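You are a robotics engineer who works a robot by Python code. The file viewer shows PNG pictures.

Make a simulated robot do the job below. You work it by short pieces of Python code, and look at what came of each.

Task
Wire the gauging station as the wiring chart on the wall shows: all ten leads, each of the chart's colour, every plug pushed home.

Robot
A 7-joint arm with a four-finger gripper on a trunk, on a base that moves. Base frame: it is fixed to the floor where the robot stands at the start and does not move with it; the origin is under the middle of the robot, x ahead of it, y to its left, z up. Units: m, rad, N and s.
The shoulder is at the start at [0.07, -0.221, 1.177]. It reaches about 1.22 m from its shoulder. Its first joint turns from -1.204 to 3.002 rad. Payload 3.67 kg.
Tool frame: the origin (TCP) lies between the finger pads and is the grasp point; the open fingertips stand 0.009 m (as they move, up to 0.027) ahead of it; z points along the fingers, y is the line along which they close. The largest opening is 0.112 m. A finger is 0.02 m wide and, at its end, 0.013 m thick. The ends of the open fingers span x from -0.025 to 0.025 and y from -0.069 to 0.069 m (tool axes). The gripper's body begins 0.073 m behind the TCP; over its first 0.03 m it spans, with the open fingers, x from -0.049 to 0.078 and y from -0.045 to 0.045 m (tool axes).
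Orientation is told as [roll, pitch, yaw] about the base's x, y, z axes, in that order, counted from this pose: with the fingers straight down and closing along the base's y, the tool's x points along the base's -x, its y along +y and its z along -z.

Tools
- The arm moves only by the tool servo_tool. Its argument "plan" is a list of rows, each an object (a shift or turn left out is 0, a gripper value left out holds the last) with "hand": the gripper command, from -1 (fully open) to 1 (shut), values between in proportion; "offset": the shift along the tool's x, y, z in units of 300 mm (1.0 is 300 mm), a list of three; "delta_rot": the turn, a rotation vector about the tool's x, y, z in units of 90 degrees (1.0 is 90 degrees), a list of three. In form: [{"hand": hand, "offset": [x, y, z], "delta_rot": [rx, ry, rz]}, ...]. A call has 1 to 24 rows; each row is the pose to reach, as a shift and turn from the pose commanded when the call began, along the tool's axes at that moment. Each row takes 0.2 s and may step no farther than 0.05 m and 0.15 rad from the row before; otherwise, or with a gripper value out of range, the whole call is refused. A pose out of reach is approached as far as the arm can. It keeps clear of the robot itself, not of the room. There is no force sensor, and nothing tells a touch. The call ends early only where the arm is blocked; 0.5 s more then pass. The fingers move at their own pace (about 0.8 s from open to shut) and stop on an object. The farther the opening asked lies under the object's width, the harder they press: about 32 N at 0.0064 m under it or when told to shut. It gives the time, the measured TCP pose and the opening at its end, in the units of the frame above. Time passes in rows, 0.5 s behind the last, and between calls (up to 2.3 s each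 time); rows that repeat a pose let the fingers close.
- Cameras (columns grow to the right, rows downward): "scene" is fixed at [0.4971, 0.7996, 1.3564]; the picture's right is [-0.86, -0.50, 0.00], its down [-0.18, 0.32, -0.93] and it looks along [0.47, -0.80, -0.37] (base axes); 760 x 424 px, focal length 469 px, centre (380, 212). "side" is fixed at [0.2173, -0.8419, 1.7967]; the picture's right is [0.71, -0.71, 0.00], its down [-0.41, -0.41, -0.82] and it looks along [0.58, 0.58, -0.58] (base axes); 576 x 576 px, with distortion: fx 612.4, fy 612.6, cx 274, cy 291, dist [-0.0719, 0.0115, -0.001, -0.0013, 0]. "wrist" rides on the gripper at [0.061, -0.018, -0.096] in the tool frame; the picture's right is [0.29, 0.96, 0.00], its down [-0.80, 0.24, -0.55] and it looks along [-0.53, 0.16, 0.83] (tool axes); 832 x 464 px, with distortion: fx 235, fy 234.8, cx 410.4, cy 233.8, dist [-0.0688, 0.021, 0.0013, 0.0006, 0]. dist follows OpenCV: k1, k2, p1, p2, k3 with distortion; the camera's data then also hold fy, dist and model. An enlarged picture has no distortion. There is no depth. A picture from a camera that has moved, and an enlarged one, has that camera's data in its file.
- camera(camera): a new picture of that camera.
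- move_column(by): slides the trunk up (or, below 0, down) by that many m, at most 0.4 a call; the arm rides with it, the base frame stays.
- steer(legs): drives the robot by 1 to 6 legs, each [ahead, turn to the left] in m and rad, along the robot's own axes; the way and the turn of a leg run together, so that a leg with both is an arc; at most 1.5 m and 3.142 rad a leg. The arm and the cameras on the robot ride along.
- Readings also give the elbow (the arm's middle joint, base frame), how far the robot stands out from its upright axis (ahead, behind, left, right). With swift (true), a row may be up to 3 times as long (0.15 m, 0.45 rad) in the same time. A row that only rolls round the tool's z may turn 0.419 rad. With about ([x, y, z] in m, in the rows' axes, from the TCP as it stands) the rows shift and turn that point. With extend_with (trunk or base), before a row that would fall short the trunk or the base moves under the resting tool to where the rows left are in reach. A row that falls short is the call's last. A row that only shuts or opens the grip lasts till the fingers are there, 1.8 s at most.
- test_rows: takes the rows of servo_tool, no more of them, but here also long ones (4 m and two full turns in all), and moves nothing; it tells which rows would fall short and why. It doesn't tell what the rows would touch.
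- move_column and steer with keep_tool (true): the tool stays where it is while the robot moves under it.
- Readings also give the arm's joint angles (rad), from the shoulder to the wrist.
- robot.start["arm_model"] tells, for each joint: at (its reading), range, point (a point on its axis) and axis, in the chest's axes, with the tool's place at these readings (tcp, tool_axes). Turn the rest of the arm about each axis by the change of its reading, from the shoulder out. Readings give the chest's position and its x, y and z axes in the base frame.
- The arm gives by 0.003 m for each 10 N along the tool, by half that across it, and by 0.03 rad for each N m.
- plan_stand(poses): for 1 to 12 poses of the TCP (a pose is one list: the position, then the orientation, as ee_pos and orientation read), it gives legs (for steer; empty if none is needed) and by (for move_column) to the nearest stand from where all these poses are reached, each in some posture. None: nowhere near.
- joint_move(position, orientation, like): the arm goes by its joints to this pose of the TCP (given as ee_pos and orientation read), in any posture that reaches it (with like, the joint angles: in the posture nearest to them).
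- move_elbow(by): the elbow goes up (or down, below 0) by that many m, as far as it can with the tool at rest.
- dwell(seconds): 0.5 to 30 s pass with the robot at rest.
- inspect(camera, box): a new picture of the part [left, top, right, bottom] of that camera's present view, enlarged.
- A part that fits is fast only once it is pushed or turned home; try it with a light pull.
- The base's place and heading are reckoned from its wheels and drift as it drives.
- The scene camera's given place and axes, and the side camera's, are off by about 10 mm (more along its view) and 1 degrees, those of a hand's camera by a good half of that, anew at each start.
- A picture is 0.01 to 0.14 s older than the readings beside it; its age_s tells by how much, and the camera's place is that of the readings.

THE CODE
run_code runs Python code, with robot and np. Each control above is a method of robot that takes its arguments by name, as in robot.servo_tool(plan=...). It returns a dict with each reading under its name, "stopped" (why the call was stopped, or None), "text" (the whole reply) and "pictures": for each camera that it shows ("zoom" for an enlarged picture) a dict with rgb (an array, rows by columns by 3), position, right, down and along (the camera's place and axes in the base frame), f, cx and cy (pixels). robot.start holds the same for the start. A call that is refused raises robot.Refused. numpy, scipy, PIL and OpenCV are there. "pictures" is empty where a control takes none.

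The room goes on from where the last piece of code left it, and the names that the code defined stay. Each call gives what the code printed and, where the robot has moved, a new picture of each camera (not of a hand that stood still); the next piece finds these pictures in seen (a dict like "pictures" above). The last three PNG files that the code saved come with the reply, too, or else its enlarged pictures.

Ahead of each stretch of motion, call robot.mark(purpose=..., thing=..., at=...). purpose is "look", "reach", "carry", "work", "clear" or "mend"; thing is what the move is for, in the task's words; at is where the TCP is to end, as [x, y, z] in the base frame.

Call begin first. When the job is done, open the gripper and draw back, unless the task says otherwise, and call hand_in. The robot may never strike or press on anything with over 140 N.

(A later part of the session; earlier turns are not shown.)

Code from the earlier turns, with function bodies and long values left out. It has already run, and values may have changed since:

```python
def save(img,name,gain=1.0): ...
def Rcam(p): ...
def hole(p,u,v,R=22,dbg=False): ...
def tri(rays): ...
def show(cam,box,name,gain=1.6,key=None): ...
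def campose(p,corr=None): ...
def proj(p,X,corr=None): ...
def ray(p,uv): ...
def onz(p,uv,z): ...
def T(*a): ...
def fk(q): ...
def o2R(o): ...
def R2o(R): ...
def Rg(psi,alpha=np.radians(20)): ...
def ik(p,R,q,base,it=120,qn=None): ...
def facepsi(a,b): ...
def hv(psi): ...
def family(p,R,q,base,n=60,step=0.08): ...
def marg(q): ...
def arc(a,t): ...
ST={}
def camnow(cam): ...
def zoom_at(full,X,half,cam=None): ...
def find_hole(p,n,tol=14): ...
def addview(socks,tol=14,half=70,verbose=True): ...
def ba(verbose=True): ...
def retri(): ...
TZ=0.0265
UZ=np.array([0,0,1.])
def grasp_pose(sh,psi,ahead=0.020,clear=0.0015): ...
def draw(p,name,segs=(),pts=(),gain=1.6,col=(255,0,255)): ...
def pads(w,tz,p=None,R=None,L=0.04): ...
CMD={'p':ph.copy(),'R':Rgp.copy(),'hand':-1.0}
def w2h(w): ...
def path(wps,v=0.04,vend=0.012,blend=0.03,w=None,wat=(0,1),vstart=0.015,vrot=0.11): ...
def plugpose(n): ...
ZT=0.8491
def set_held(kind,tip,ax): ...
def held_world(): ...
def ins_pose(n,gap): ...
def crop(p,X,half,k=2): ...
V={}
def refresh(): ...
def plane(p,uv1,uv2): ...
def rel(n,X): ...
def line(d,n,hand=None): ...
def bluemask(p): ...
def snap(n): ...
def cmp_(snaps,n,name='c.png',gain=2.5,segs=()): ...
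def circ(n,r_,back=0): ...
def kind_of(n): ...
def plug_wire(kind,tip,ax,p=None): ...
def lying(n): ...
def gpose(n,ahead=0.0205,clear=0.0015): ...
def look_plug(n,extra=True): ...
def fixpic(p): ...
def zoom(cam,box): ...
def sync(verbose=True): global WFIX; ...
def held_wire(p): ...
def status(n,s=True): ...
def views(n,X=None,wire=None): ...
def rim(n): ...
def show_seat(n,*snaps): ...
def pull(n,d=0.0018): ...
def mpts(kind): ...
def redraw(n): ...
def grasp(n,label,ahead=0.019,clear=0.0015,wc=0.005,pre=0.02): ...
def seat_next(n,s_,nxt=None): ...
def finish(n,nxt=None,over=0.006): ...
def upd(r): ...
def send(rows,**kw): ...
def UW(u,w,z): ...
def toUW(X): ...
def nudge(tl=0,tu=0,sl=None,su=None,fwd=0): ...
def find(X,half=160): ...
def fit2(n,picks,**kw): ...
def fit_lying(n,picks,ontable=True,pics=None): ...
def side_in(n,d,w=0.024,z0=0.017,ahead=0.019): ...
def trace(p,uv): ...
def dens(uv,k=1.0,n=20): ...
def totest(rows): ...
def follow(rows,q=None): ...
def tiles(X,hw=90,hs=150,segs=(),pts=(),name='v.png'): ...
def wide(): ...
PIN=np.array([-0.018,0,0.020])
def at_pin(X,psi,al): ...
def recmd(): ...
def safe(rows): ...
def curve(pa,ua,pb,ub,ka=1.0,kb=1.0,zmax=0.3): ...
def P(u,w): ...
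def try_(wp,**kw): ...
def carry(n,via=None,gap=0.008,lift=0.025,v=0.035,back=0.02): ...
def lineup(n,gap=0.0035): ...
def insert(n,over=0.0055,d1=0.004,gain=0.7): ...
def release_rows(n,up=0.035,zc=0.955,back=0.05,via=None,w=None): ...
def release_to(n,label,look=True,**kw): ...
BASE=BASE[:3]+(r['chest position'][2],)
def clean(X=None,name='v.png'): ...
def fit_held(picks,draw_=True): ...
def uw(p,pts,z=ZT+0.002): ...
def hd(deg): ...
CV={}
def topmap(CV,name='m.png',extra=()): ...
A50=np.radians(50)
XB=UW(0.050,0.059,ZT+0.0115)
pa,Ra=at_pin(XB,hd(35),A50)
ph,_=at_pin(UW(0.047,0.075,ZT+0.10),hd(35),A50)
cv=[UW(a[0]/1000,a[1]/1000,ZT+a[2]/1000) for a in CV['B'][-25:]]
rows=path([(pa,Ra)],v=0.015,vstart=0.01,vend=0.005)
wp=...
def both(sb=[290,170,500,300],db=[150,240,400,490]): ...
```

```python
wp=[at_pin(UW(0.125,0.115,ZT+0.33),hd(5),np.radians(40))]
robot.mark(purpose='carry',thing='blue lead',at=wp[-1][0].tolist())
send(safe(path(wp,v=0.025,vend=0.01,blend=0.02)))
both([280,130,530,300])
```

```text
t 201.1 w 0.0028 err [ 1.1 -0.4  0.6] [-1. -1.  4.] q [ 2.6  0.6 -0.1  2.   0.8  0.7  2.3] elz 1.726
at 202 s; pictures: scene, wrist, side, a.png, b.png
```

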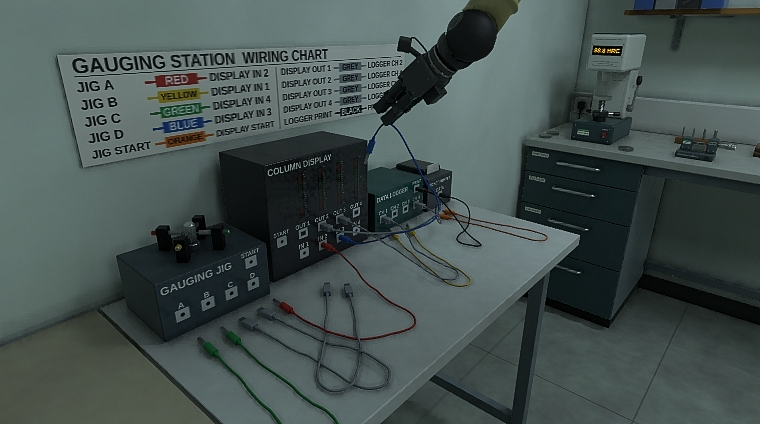

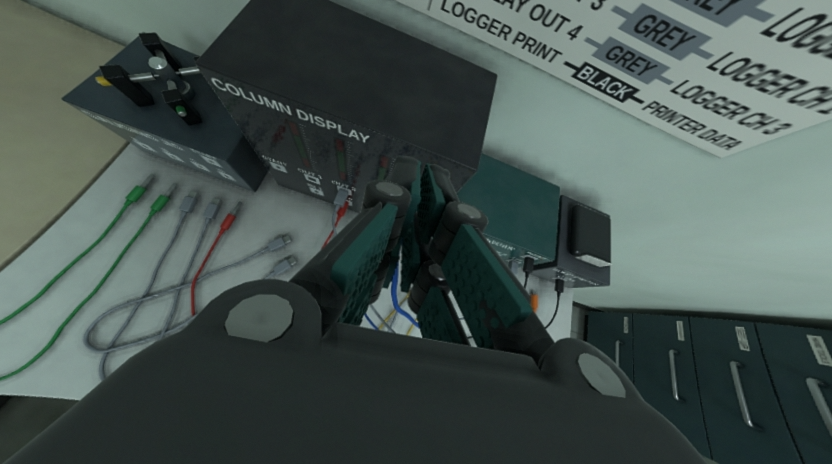

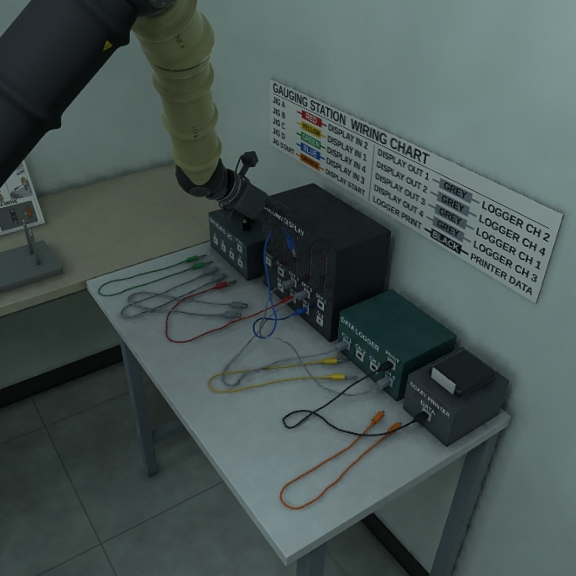

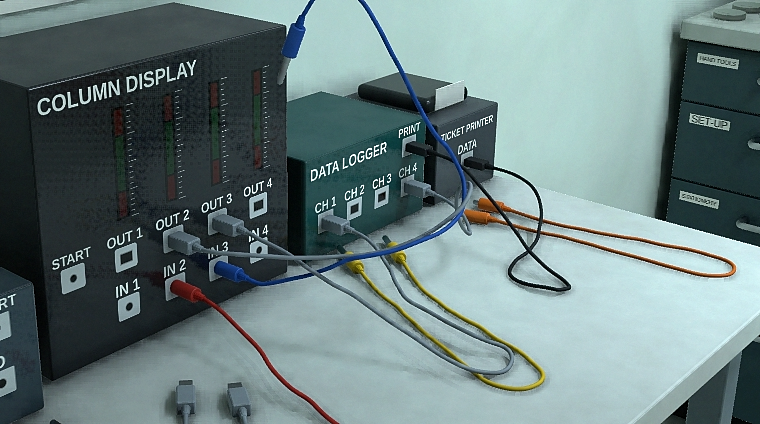

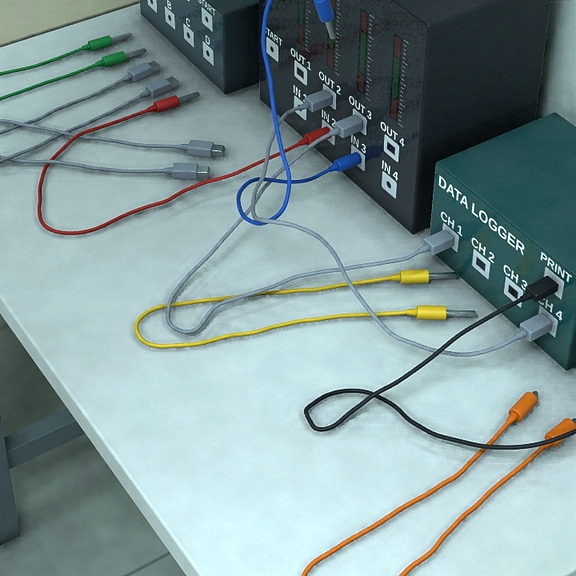

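```python
X,e=T((V['S'],(282,80)),(V['D'],(333,38))); print(toUW(X)-[0,0,ZT],e, toUW(CMD['p']+CMD['R']@PIN)-[0,0,ZT])
print('red',uw(V['D'],[(260,160),(220,176),(180,195),(140,212),(100,228),(60,233),(42,215),(42,180),(60,148),(90,128),(130,114)]))
print('X1',uw(V['D'],[(175,148),(120,145),(60,135),(10,122)]),'X2',uw(V['D'],[(160,171),(100,168),(50,160),(5,150)]))
print('black',uw(V['D'],[(305,412),(320,430),(345,420),(340,392)]))
print('edge',uw(V['D'],[(0,290),(100,440),(190,570)],ZT))
```

```text
[0.1312 0.0577 0.2321] 1.3 [0.125 0.115 0.33 ]
red [[0.26, 0.061], [0.259, 0.114], [0.254, 0.168], [0.252, 0.218], [0.252, 0.266], [0.268, 0.305], [0.305, 0.308], [0.36, 0.282], [0.403, 0.24], [0.419, 0.193], [0.418, 0.141]]
X1 [[0.331, 0.13], [0.371, 0.18], [0.425, 0.229], [0.48, 0.266]] X2 [[0.303, 0.165], [0.345, 0.219], [0.388, 0.259], [0.433, 0.293]]
black [[-0.08, 0.23], [-0.105, 0.231], [-0.107, 0.206], [-0.077, 0.19]]
edge [[0.223, 0.393], [-0.006, 0.4], [-0.167, 0.402]]
at 202 s; pictures: none, as the robot has not moved
```

```python
A45=np.radians(45)
wp=[at_pin(UW(0.18,0.21,ZT+0.25),hd(2),A45),at_pin(UW(0.188,0.315,ZT+0.11),hd(0),A45),at_pin(UW(0.188,0.365,ZT+0.062),hd(0),A45),at_pin(UW(0.188,0.385,ZT+0.016),hd(0),A45)]
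robot.mark(purpose='carry',thing='blue lead',at=wp[-1][0].tolist())
rows=path(wp,v=0.03,vend=0.008,blend=0.02); print(follow(rows))
send(safe(rows))
both([300,190,530,340],[130,260,400,500])
```

```text
(array([1.84, 0.5 , 0.31, 2.16, 0.58, 1.27, 2.88]), array([0.13, 0.  , 1.47]), np.float64(0.0001))
t 205.8 w 0.0029 err [ 1.7 -0.8  1.5] [0. 0. 5.] q [1.8 0.6 0.4 2.2 0.5 1.4 2.7] elz 1.439
at 206 s; pictures: scene, wrist, side, a.png, b.png
```

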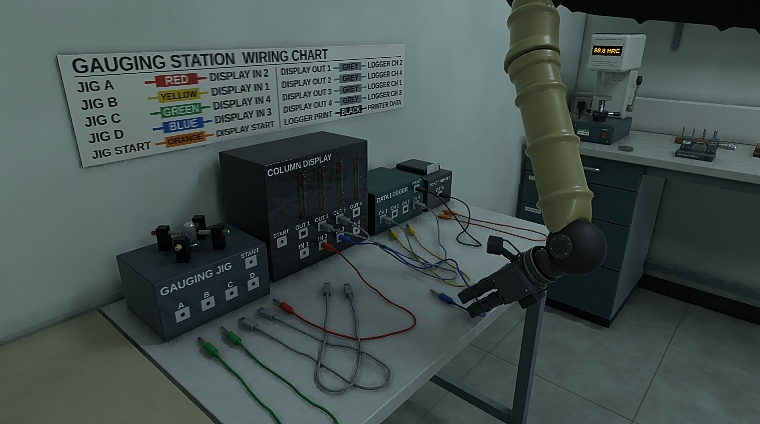

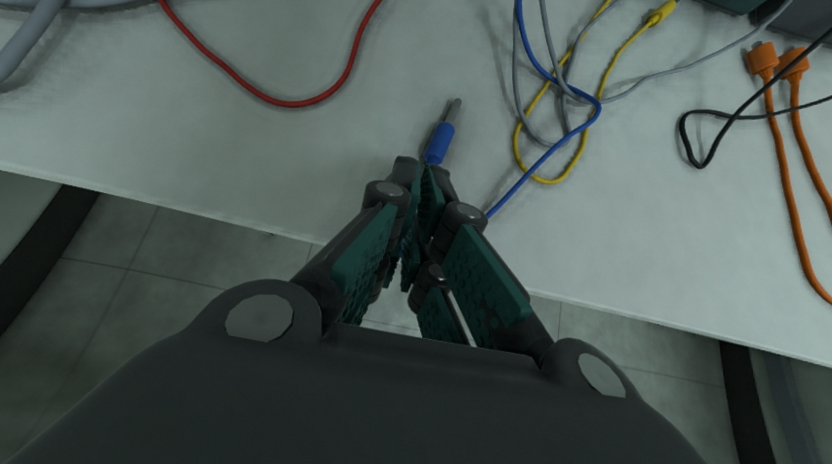

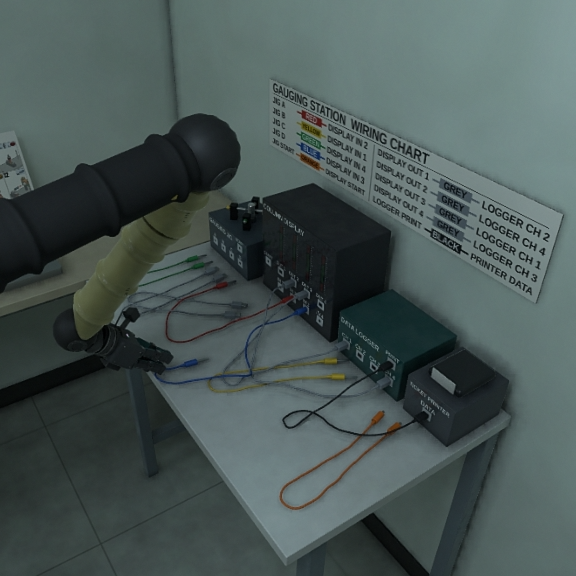

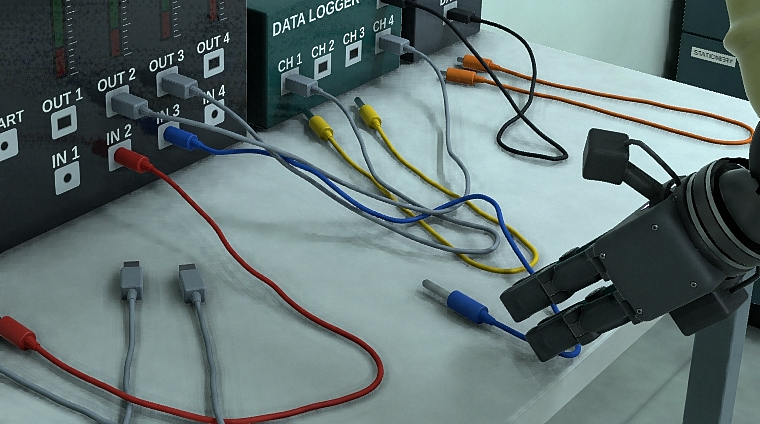

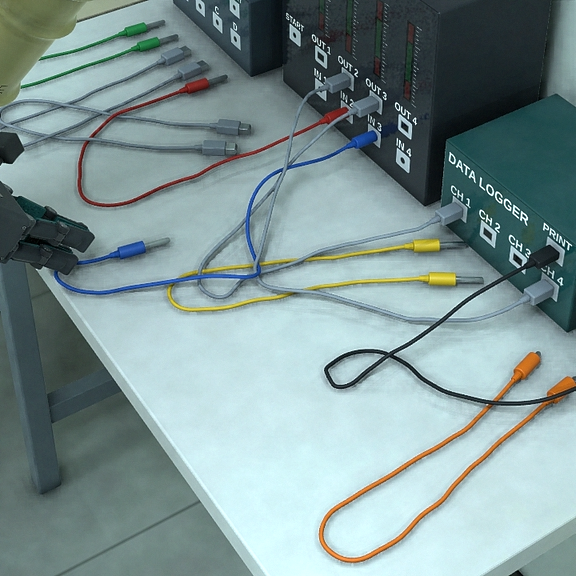

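```python
V['S']=zoom('scene',[365,225,475,290]); save(V['S']['rgb'],'a.png',1.9)
V['D']=zoom('side',[195,305,295,405]); save(V['D']['rgb'],'b.png',1.9)
V['W']=zoom('wrist',[420,0,780,200]); save(V['W']['rgb'],'c.png',1.7)
```

```text
at 206 s; pictures: a.png, b.png, c.png
```

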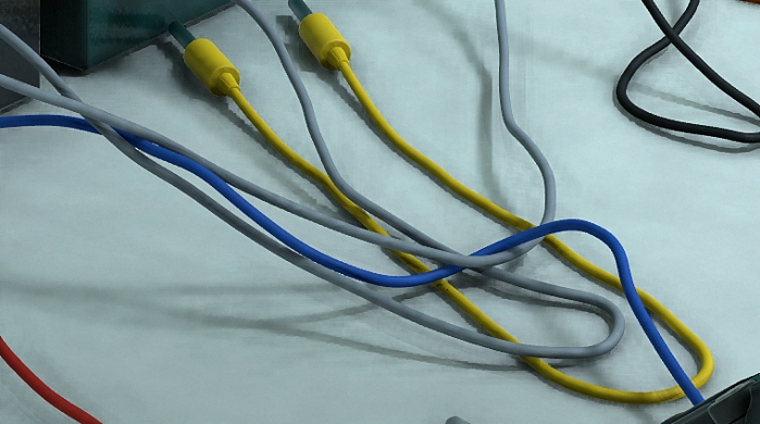

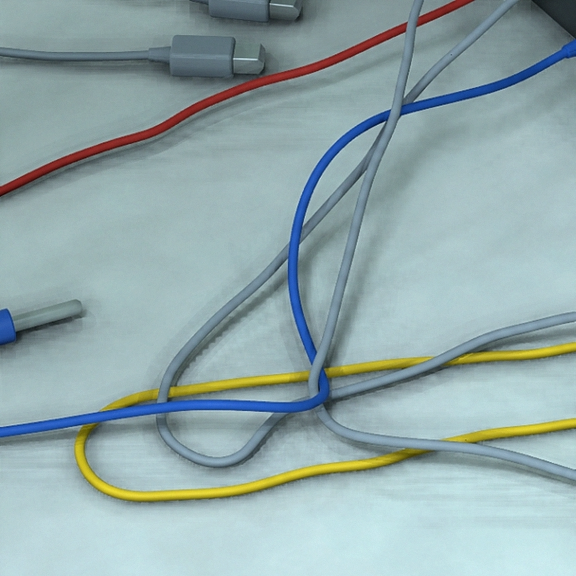

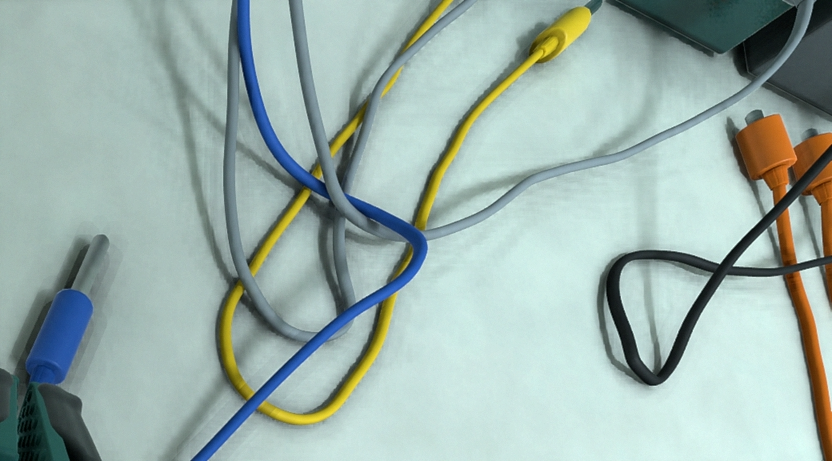

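```python
print('yellow bend',uw(V['D'],[(330,467),(260,485),(190,494),(130,495),(95,483),(80,450),(100,412)]))
print('yellow bend w',uw(V['W'],[(405,270),(385,325),(360,375),(335,408),(300,420),(262,406)]))
print('greyR',uw(V['W'],[(338,240),(348,300),(325,337),(270,315)],ZT+0.005))
XY=UW(0.053,0.285,ZT+0.0105)
py,Ry=at_pin(XY,hd(-20),A45)
h0=CMD['hand']; first=[(CMD['p'],CMD['R'],w2h(0.014))]; CMD['hand']=w2h(0.014)
wp=[at_pin(UW(0.186,0.392,ZT+0.07),hd(0),A45),at_pin(UW(0.06,0.32,ZT+0.09),hd(-18),A45),(py+0.04*UZ,Ry)]
rows=try_(wp+[(py,Ry)],v=0.035,vend=0.008,blend=0.02); CMD['hand']=h0
```

```text
yellow bend [[0.039, 0.23], [0.046, 0.258], [0.056, 0.282], [0.068, 0.302], [0.081, 0.31], [0.1, 0.306], [0.114, 0.289]]
yellow bend w [[0.035, 0.225], [0.044, 0.255], [0.054, 0.281], [0.064, 0.299], [0.078, 0.308], [0.095, 0.307]]
greyR [[0.071, 0.227], [0.064, 0.253], [0.073, 0.273], [0.097, 0.272]]
13 (array([1.86, 0.86, 0.33, 2.07, 0.63, 1.28, 2.74]), array([0.26, 0.  , 1.45]), np.float64(0.0001)) every row is in reach
at 206 s; pictures: scene, wrist, side
```

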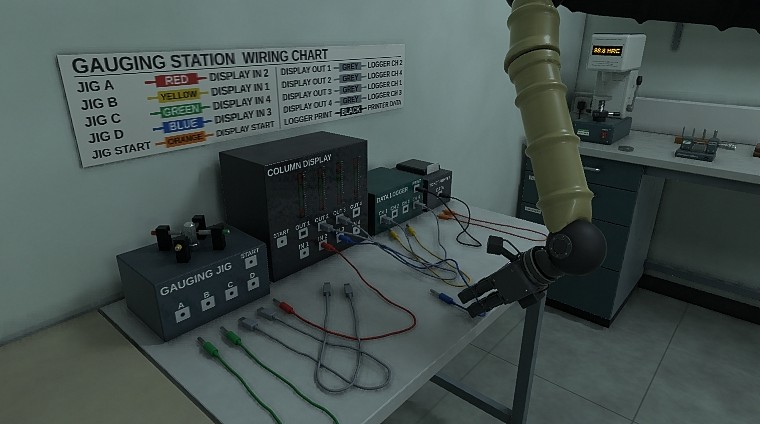

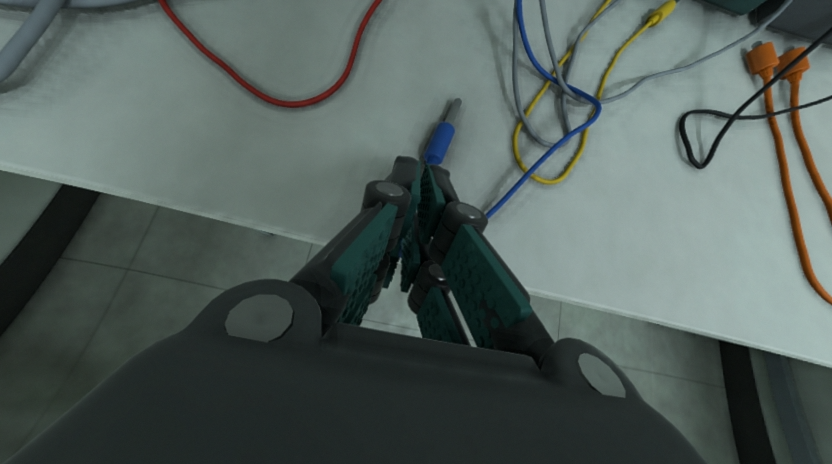

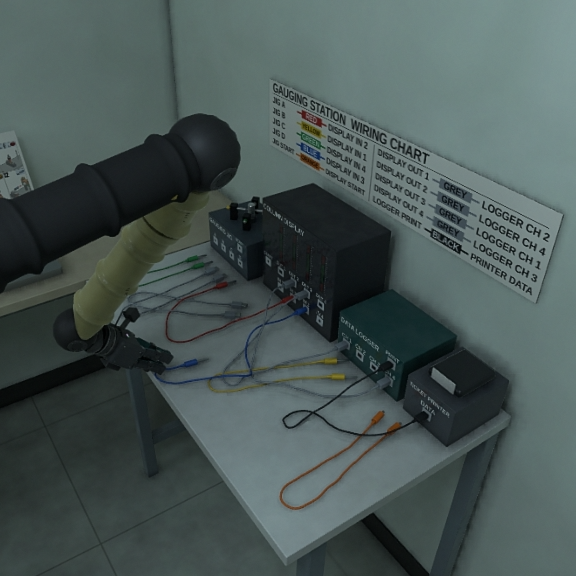

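```python
XY=UW(0.060,0.290,ZT+0.0105)
py,Ry=at_pin(XY,hd(-25),A45)
pre=[at_pin(UW(0.186,0.392,ZT+0.07),hd(0),A45),at_pin(UW(0.06,0.32,ZT+0.09),hd(-22),A45),(py+0.04*UZ,Ry),(py,Ry)]
for (u,w,z,ps,al) in [(-0.05,0.55,0.03,-20,45),(-0.05,0.6,0.03,-20,65),(-0.1,0.58,0.05,-20,65),(-0.15,0.58,0.05,-20,65),(-0.15,0.58,0.05,-20,80),(-0.1,0.58,0.15,-20,80)]:
    print((u,w,z,ps,al),end=' '); try_(pre+[at_pin(UW(0.0,0.37,ZT+0.02),hd(-20),np.radians(50)),at_pin(UW(u,w,ZT+z),hd(ps),np.radians(al))])
```

```text
(-0.05, 0.55, 0.03, -20, 45) 19 (array([1.45, 1.02, 0.51, 2.5 , 0.34, 1.86, 2.99]), array([0.01, 0.  , 1.32]), np.float64(0.0203)) would fall short: row 17, 18, 19, 20 (row 17: joint 4 at its end (1 is at the shoulder); short by 0.01 m and 0
(-0.05, 0.6, 0.03, -20, 65) 20 (array([1.7 , 1.11, 0.3 , 2.5 , 0.39, 1.46, 2.94]), array([0.01, 0.  , 1.38]), np.float64(0.0716)) would fall short: row 16, 17, 18, 19, 20, 21 (row 16: joint 4 at its end (1 is at the shoulder); short by 0.01
(-0.1, 0.58, 0.05, -20, 65) 20 (array([ 2.1 ,  1.25, -0.11,  2.5 ,  0.31,  1.37,  2.81]), array([0.01, 0.  , 1.43]), np.float64(0.0925)) would fall short: row 15, 16, 17, 18, 19, 20, 21 (row 15: joint 4 at its end (1 is at the shoulder); short by 
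(-0.15, 0.58, 0.05, -20, 65) 21 (array([ 2.36,  1.23, -0.49,  2.5 ,  0.18,  1.27,  2.84]), array([0.01, 0.  , 1.44]), np.float64(0.0945)) would fall short: row 16, 17, 18, 19, 20, 21, 22 (row 16: joint 4 at its end (1 is at the shoulder); short by 
(-0.15, 0.58, 0.05, -20, 80) 21 (array([ 2.59,  1.13, -0.68,  2.5 ,  0.34,  0.83,  2.76]), array([0.01, 0.  , 1.45]), np.float64(0.0525)) would fall short: row 16, 17, 18, 19, 20, 21, 22 (row 16: joint 4 at its end (1 is at the shoulder); short by 
(-0.1, 0.58, 0.15, -20, 80) 21 (array([ 2.86,  0.92, -0.68,  2.5 ,  0.67,  0.77,  2.63]), array([0.01, 0.  , 1.45]), np.float64(0.1595)) would fall short: row 15, 16, 17, 18, 19, 20, 21, 22 (row 15: joint 4 at its end (1 is at the shoulder); short
at 206 s; pictures: scene, wrist, side
```

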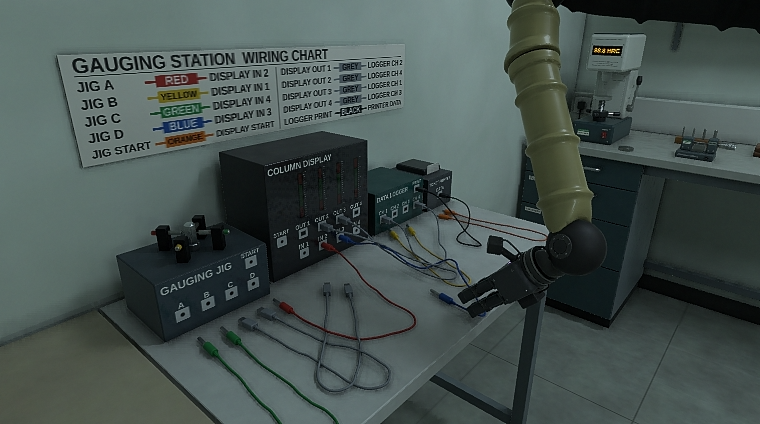

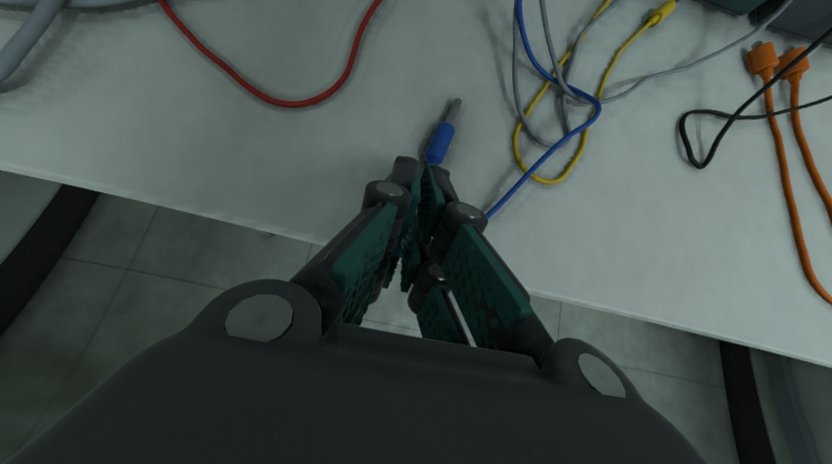

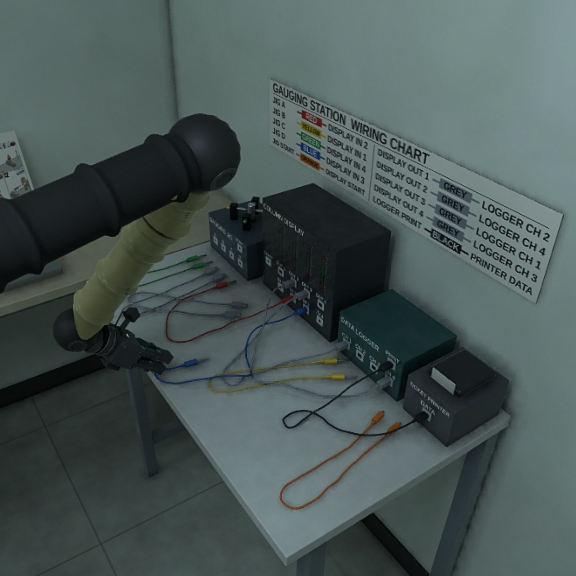

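```python
def best(p,R,base=None,q=None):
    base=BASE if base is None else base
    fam=family(p,R,ST['joint angles'] if q is None else q,base,n=25,step=0.12)
    if not fam: return -1,None
    m=[marg(q) for q,_ in fam]; i=int(np.argmax(m)); return round(m[i],2),fam[i][0].round(2)
for (u,w) in [(-0.05,0.58),(-0.15,0.56),(-0.25,0.53),(0.15,0.6)]:
    print((u,w))
    for al in (25,45,70,90):
        print('  al',al,[ (ps,best(*at_pin(UW(u,w,ZT+0.03),hd(ps),np.radians(al)))[0]) for ps in(-60,-30,0,30,60,90)])
CV['M']=curve(V['S'],[(300,210),(350,230),(400,245),(450,260),(490,261),(525,246),(548,215),(545,170),(515,130),(503,100),(503,50),(500,0)],
 V['W'],[(300,60),(312,125),(325,175),(345,208),(385,232),(425,236),(480,215),(530,181),(600,160),(680,128),(750,92),(785,55)])
print(CV['M'][::5].round(0).astype(int).tolist())
```

```text
(-0.05, 0.58)
  al 25 [(-60, -1), (-30, -1), (0, np.float64(0.03)), (30, np.float64(0.04)), (60, np.float64(0.14)), (90, np.float64(0.27))]
  al 45 [(-60, -1), (-30, -1), (0, -1), (30, -1), (60, np.float64(0.01)), (90, np.float64(0.12))]
  al 70 [(-60, -1), (-30, -1), (0, -1), (30, -1), (60, -1), (90, np.float64(0.01))]
  al 90 [(-60, np.float64(0.01)), (-30, np.float64(0.02)), (0, np.float64(0.03)), (30, np.float64(0.03)), (60, np.float64(0.02)), (90, -1)]
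(-0.15, 0.56)
  al 25 [(-60, -1), (-30, -1), (0, np.float64(0.04)), (30, np.float64(0.11)), (60, np.float64(0.25)), (90, np.float64(0.39))]
  al 45 [(-60, -1), (-30, -1), (0, -1), (30, -1), (60, np.float64(0.11)), (90, np.float64(0.23))]
  al 70 [(-60, -1), (-30, -1), (0, -1), (30, -1), (60, np.float64(0.03)), (90, np.float64(0.08))]
  al 90 [(-60, np.float64(0.06)), (-30, np.float64(0.07)), (0, np.float64(0.07)), (30, np.float64(0.06)), (60, np.float64(0.05)), (90, np.float64(0.03))]
(-0.25, 0.53)
  al 25 [(-60, -1), (-30, -1), (0, np.float64(0.11)), (30, np.float64(0.24)), (60, np.float64(0.28)), (90, np.float64(0.31))]
  al 45 [(-60, np.float64(0.05)), (-30, -1), (0, np.float64(0.03)), (30, np.float64(0.13)), (60, np.float64(0.26)), (90, np.float64(0.36))]
  al 70 [(-60, -1), (-30, np.float64(0.04)), (0, np.float64(0.05)), (30, np.float64(0.1)), (60, np.float64(0.15)), (90, np.float64(0.21))]
  al 90 [(-60, -1), (-30, np.float64(0.17)), (0, np.float64(0.17)), (30, np.float64(0.16)), (60, np.float64(0.14)), (90, np.float64(0.13))]
(0.15, 0.6)
  al 25 [(-60, -1), (-30, -1), (0, -1), (30, -1), (60, np.float64(0.08)), (90, np.float64(0.18))]
  al 45 [(-60, -1), (-30, -1), (0, np.float64(0.07)), (30, -1), (60, -1), (90, np.float64(0.08))]
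  al 70 [(-60, -1), (-30, np.float64(0.12)), (0, np.float64(0.06)), (30, np.float64(0.03)), (60, np.float64(0.03)), (90, np.float64(0.07))]
  al 90 [(-60, np.float64(0.12)), (-30, np.float64(0.14)), (0, np.float64(0.15)), (30, np.float64(0.16)), (60, np.float64(0.16)), (90, np.float64(0.15))]
[[103, 160, 18, 7], [113, 186, 29, 0], [106, 198, 25, 0], [95, 208, 19, 0], [85, 217, 16, 0], [74, 223, 14, 0], [56, 223, 12, 0], [42, 220, 13, 0], [28, 213, 19, 0], [11, 196, 21, 0], [-16, 169, 16, 1], [-40, 149, 11, 1], [-66, 131, 16, 2], [-90, 112, 19, 2], [-88, 116, 33, 8], [-63, 135, 49, 16]]
at 206 s; pictures: none, as the robot has not moved
```

```python
both([330,195,490,300],[200,290,400,430])
print(V['S']['rgb'].shape,V['D']['rgb'].shape)
```

```text
(424, 760, 3) (576, 576, 3)
at 206 s; pictures: a.png, b.png
```

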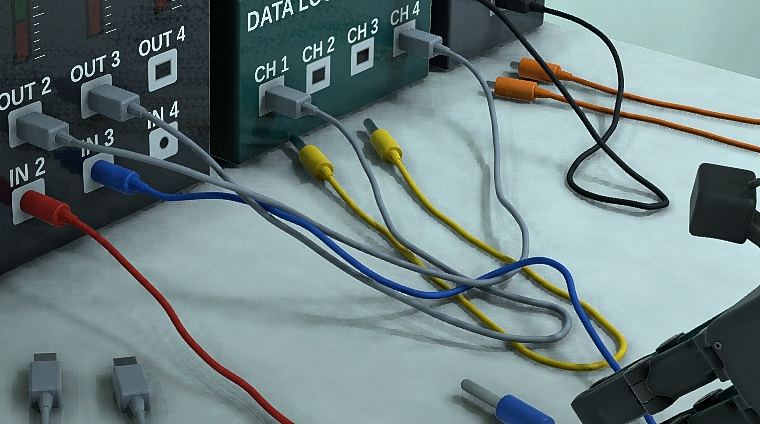

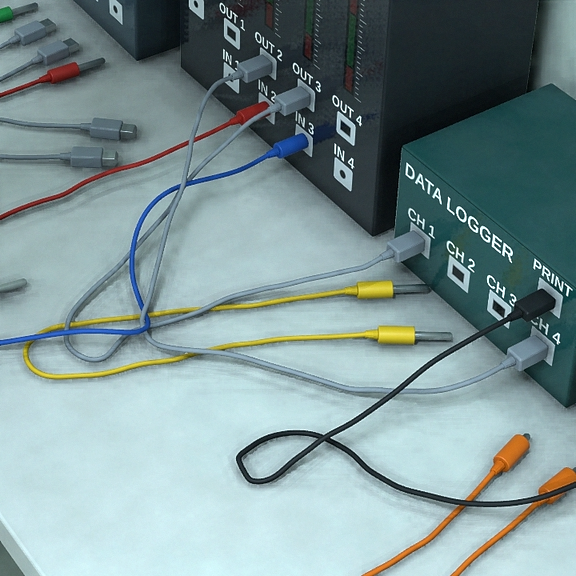

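```python
def curve3(p0,u0,others,zs=np.arange(0.001,0.12,0.0005)):
    out=[]
    for uv in u0:
        X=np.array([onz(p0,uv,ZT+z) for z in zs]); c=0
        for p,u in others:
            D=dens(u,1.0,15); q=proj(p,X); d=np.linalg.norm(q[:,None]-D[None],axis=2).min(1)*np.linalg.norm(X-p['position'],axis=1)/p['f']; c=c+np.minimum(d,0.01)**2
        i=int(np.argmin(c)); q=toUW(X[i]); out.append([q[0],q[1],zs[i],np.sqrt(c[i])])
    return np.array(out)*1000
us=[(300,228),(350,245),(400,264),(450,277),(490,283),(515,270),(526,245),(518,218),(501,195),(497,160),(496,120),(490,92),(472,66),(448,51)]
ud=[(160,260),(151,295),(145,320),(146,335),(160,348),(190,353),(230,355),(265,364),(305,378),(350,390),(400,393),(450,388),(500,369)]
uwr=[(300,60),(312,125),(325,175),(345,208),(385,232),(425,236),(480,215),(530,181),(600,160),(680,128),(750,92),(785,55),(803,20)]
print(curve3(V['D'],ud,[(V['S'],us),(V['W'],uwr)]).round(0).astype(int).tolist())
print(curve3(V['S'],us,[(V['D'],ud),(V['W'],uwr)]).round(0).astype(int).tolist())
print('C1',curve3(V['D'],[(370,265),(320,277),(270,283),(230,298),(190,313),(160,324)],[(V['S'],[(325,115),(350,140),(368,172),(381,207),(396,238),(430,262),(480,288),(530,303)]),(V['W'],[(470,3),(420,42),(385,80),(370,115),(352,170),(343,205),(338,240)])]).round(0).astype(int).tolist())
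print('blue',curve3(V['D'],[(135,240),(135,280),(147,315),(140,328),(100,331),(50,336),(5,342)],[(V['S'],[(300,225),(340,255),(380,282),(420,295),(465,287),(510,268),(545,260),(567,278),(580,312),(600,343),(618,368)]),(V['W'],[(245,40),(252,100),(280,160),(330,192),(390,220),(420,245),(405,280),(350,315),(290,368),(240,418),(198,460)])]).round(0).astype(int).tolist())
```

```text
[[113, 175, 26, 7], [92, 197, 14, 2], [74, 213, 10, 1], [57, 223, 12, 0], [41, 221, 10, 5], [20, 207, 14, 3], [-1, 184, 18, 2], [-20, 165, 14, 1], [-45, 145, 8, 3], [-72, 124, 7, 4], [-103, 102, 18, 3], [-129, 76, 31, 1], [-141, 40, 40, 8]]
[[74, 84, 1, 14], [71, 120, 1, 14], [107, 183, 24, 2], [86, 203, 14, 4], [68, 218, 8, 2], [55, 226, 14, 1], [30, 216, 18, 3], [8, 196, 20, 3], [-22, 164, 14, 2], [-67, 130, 13, 4], [-103, 104, 22, 4], [-123, 85, 31, 2], [-136, 61, 39, 6], [-161, 23, 34, 10]]
C1 [[3, 49, 40, 10], [20, 85, 32, 10], [42, 117, 26, 2], [59, 144, 10, 0], [65, 178, 6, 1], [69, 203, 5, 1]]
blue [[139, 183, 31, 10], [115, 198, 14, 1], [80, 208, 8, 1], [61, 226, 19, 1], [64, 259, 30, 1], [88, 290, 21, 1], [107, 319, 15, 2]]
at 206 s; pictures: none, as the robot has not moved
```

```python
h0=CMD['hand']; first=[(CMD['p'],CMD['R'],w2h(0.014))]; CMD['hand']=w2h(0.014)
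rows=path(pre[:3],v=0.035,vend=0.008,blend=0.02); CMD['hand']=h0; safe(rows)
robot.mark(purpose='clear',thing='blue lead',at=pre[0][0].tolist()); send(first+rows[:3])
robot.mark(purpose='reach',thing='yellow lead',at=py.tolist()); send(rows[3:])
tiles(XY,hw=100,hs=200,segs=pads(0.014,TZ,py,Ry,0.02))
both([330,195,520,320],[130,280,400,450])
```

```text
t 208.0 w 0.0137 err [-0.8 -1.6 -0.7] [ 3.  3. -0.] q [1.9 0.7 0.4 2.3 0.6 1.4 2.7] elz 1.4846
t 210.6 w 0.0137 err [ 0.7  0.1 -0.5] [ 1. -0. -1.] q [1.9 0.9 0.4 2.1 0.8 1.4 2.7] elz 1.4687
  pnp [] [0. 0. 0. 0. 0. 0.] res None true-cmd [-0.8 -1.  -0.1]
at 211 s; pictures: scene, wrist, side, v.png, a.png, b.png
```

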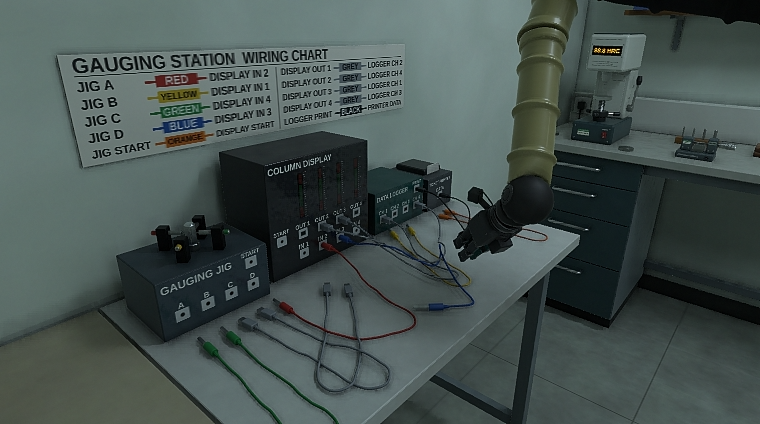

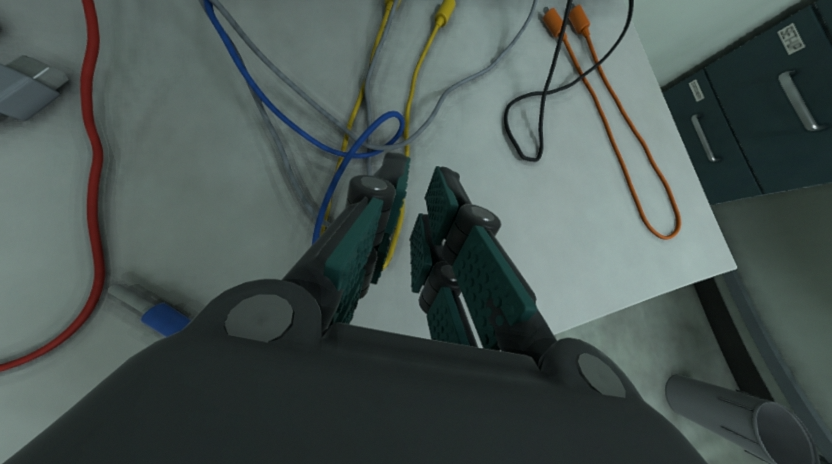

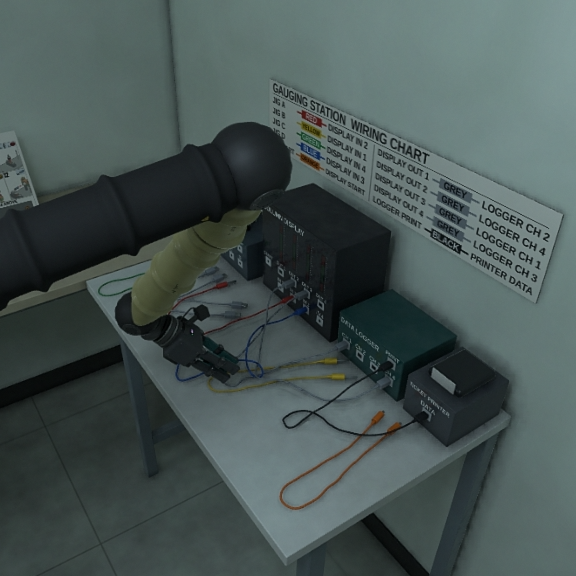

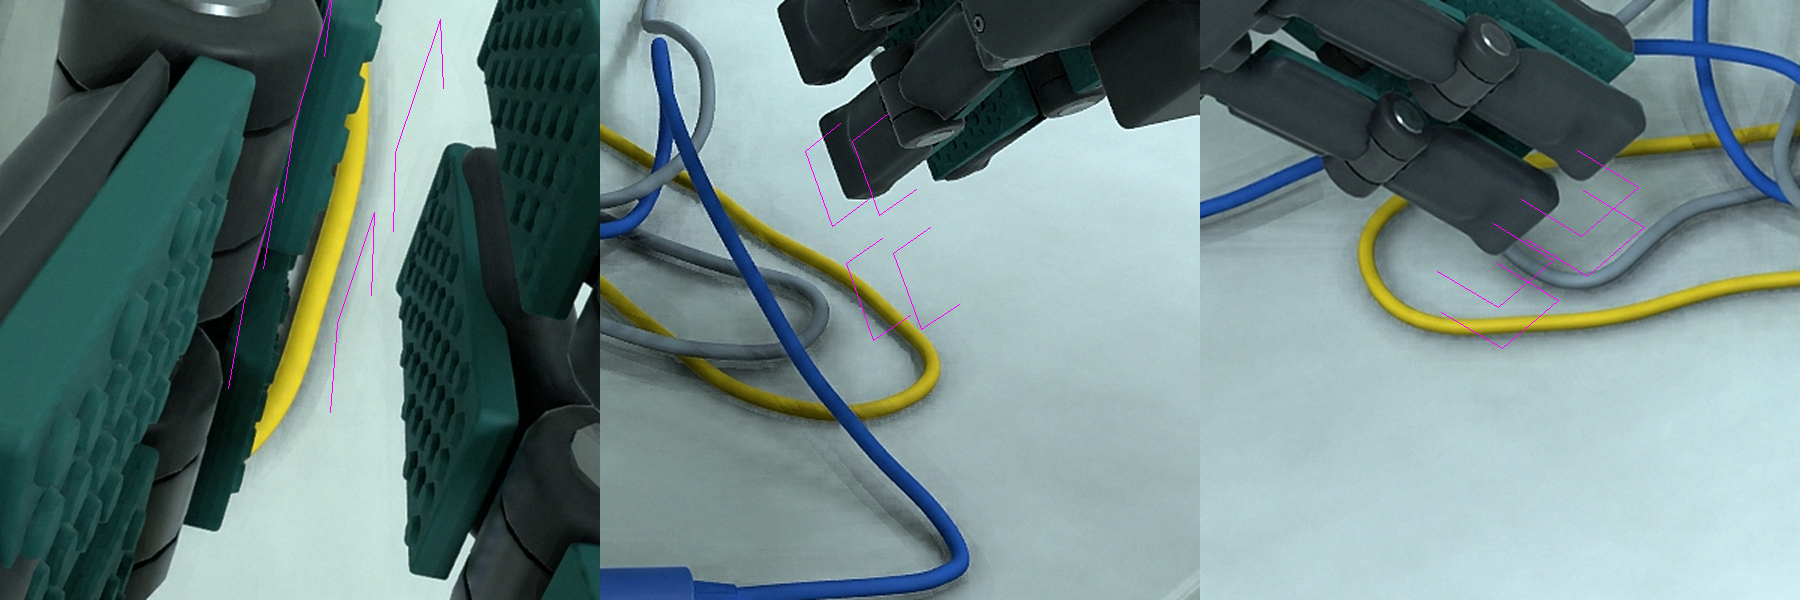

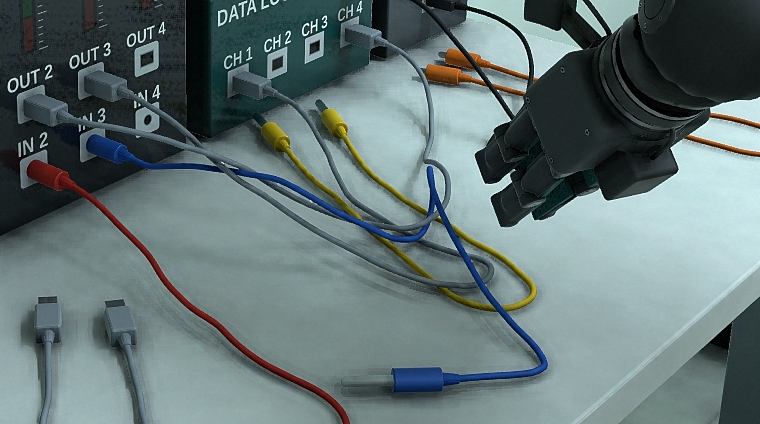

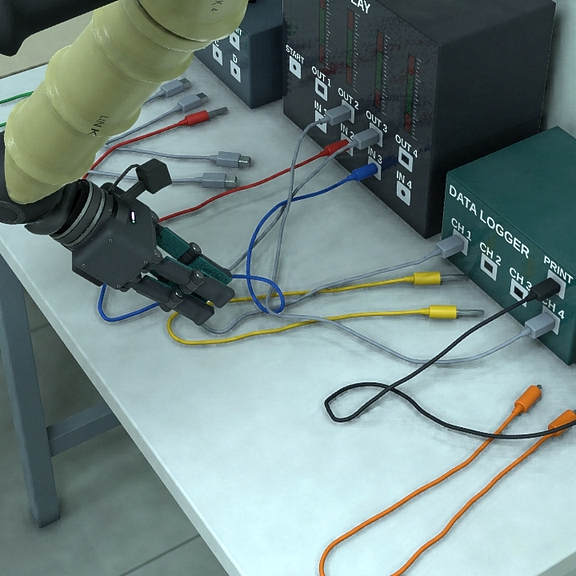

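```python
XY=UW(0.0615,0.2925,ZT+0.0098); py,Ry=at_pin(XY,hd(-25),A45)
rows=path([(py,Ry)],v=0.015,vstart=0.01,vend=0.005)
send(rows+[(py,Ry,1.0)])
tiles(XY,hw=100,hs=150)
both([330,195,490,300],[200,290,400,430])
```

```text
t 212.7 w 0.0029 err [ 0.2 -0.6  0.3] [ 1. -0. -2.] q [1.9 0.8 0.4 2.1 0.7 1.3 2.8] elz 1.4392
  pnp [] [0. 0. 0. 0. 0. 0.] res None true-cmd [-0.4 -0.5  0.3]
at 213 s; pictures: scene, wrist, side, v.png, a.png, b.png
```

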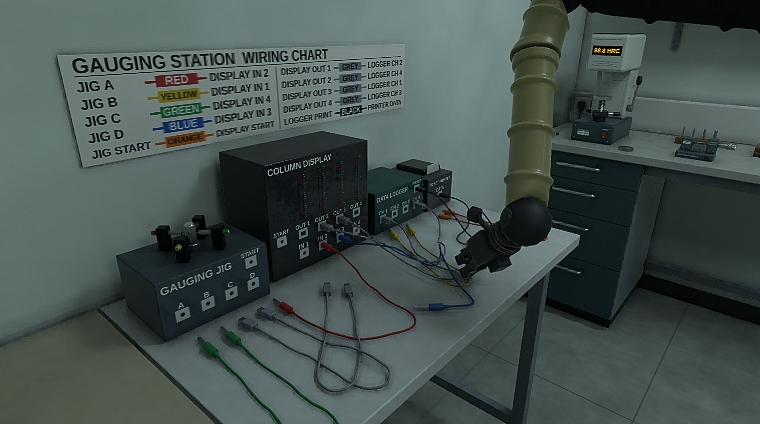

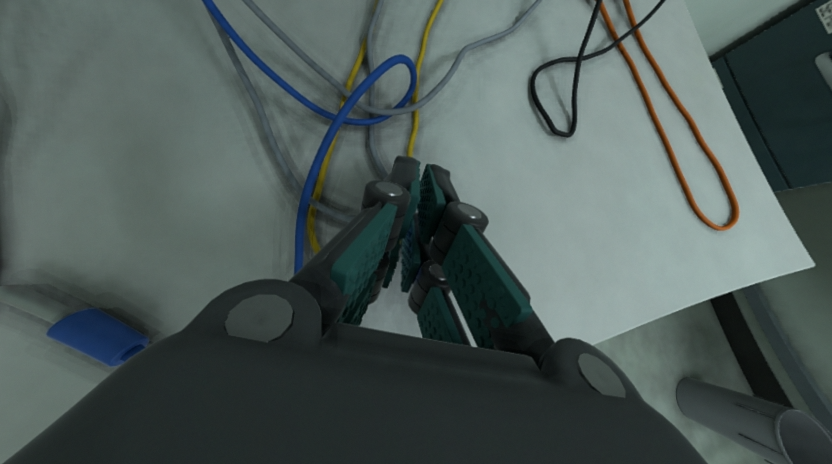

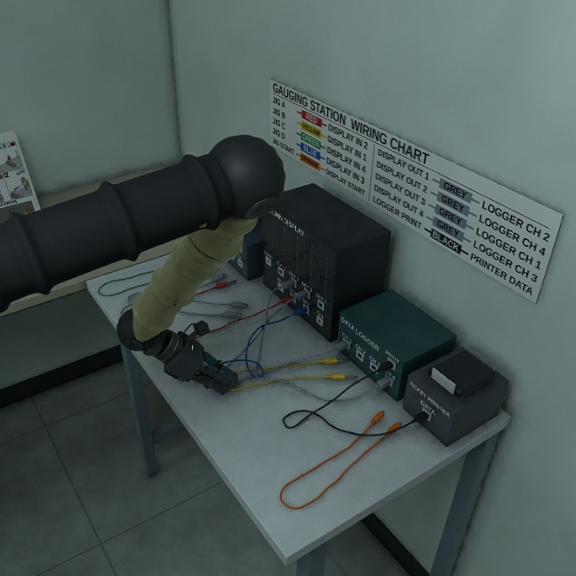

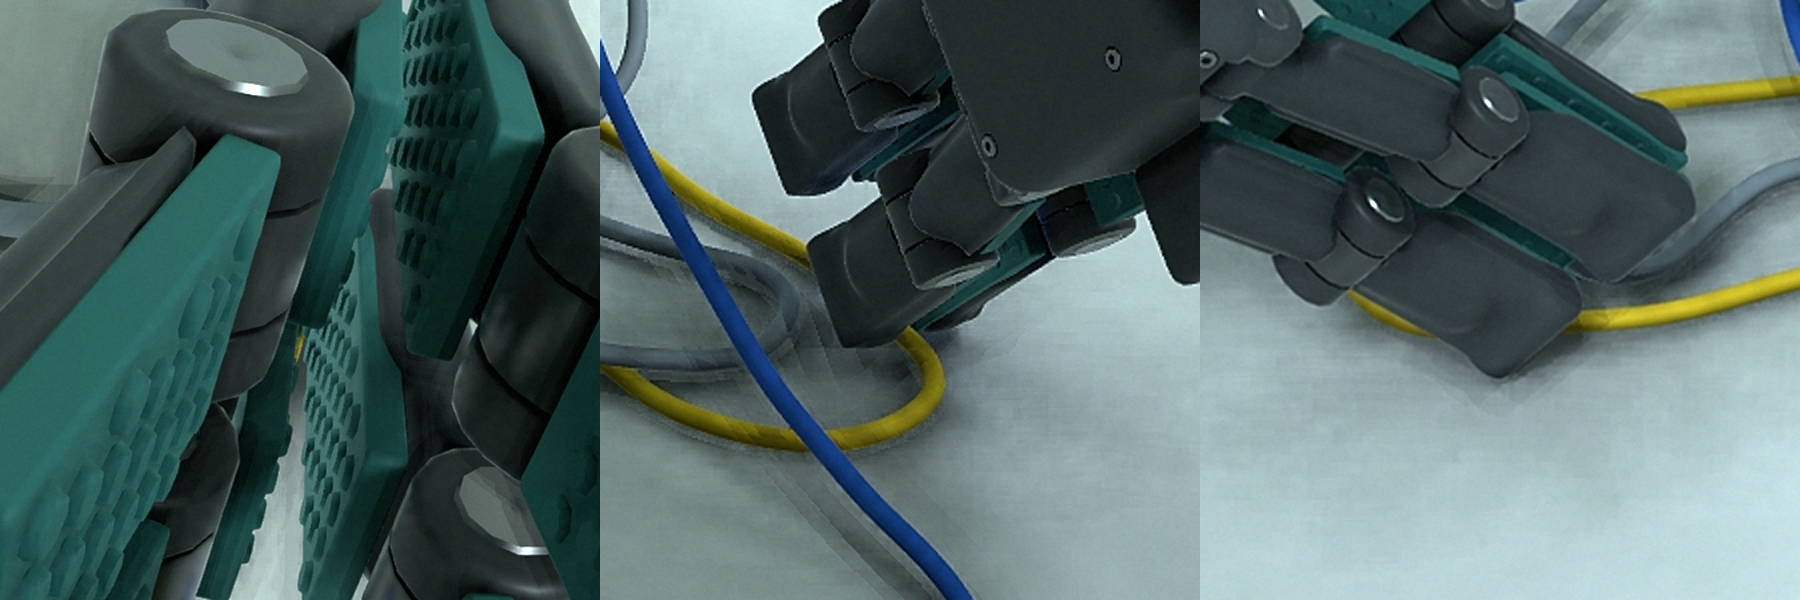

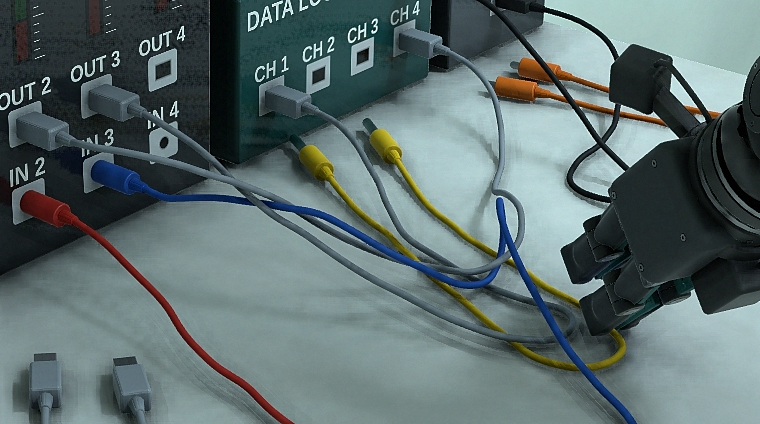

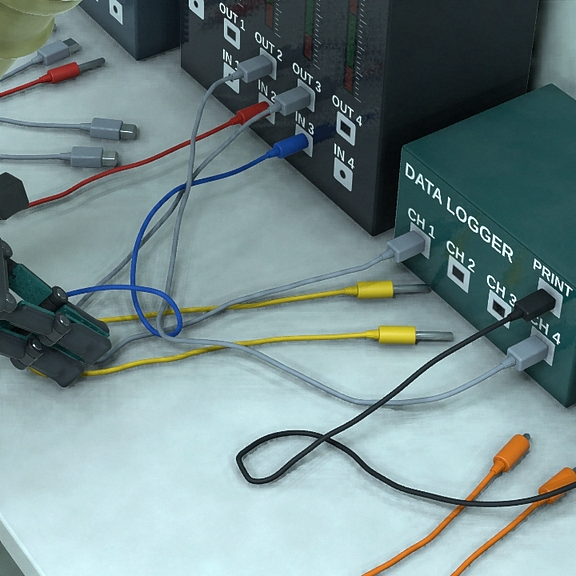

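```python
us=[(300,218),(350,235),(400,254),(450,269),(480,269),(510,252),(522,225),(516,203),(498,190),(501,165),(500,125),(492,92),(472,66),(448,51)]
ud=[(170,270),(163,305),(163,328),(180,342),(215,344),(250,351),(290,371),(330,392),(370,403),(420,401),(470,385)]
print(curve3(V['D'],ud,[(V['S'],us)]).round(0).astype(int).tolist())
wp=[at_pin(UW(0.05,0.30,ZT+0.016),hd(-22),A45),at_pin(UW(-0.015,0.33,ZT+0.017),hd(-5),np.radians(42)),at_pin(UW(-0.025,0.385,ZT+0.017),hd(3),np.radians(40))]
robot.mark(purpose='carry',thing='yellow lead',at=wp[-1][0].tolist())
send(safe(path(wp,v=0.02,vend=0.01,blend=0.02)))
both([330,195,510,315],[190,290,400,460])
```

```text
[[99, 175, 24, 0], [78, 195, 14, 0], [56, 208, 12, 0], [30, 209, 19, 0], [7, 193, 28, 0], [-10, 172, 23, 0], [-35, 153, 12, 0], [-63, 135, 4, 0], [-90, 118, 6, 0], [-118, 95, 19, 0], [-137, 65, 34, 0]]
t 215.0 w 0.0029 err [-0.1  0.   1.4] [ 4.  4. -3.] q [1.9 1.1 0.1 2.4 0.  1.4 2.6] elz 1.4147
at 215 s; pictures: scene, wrist, side, a.png, b.png
```

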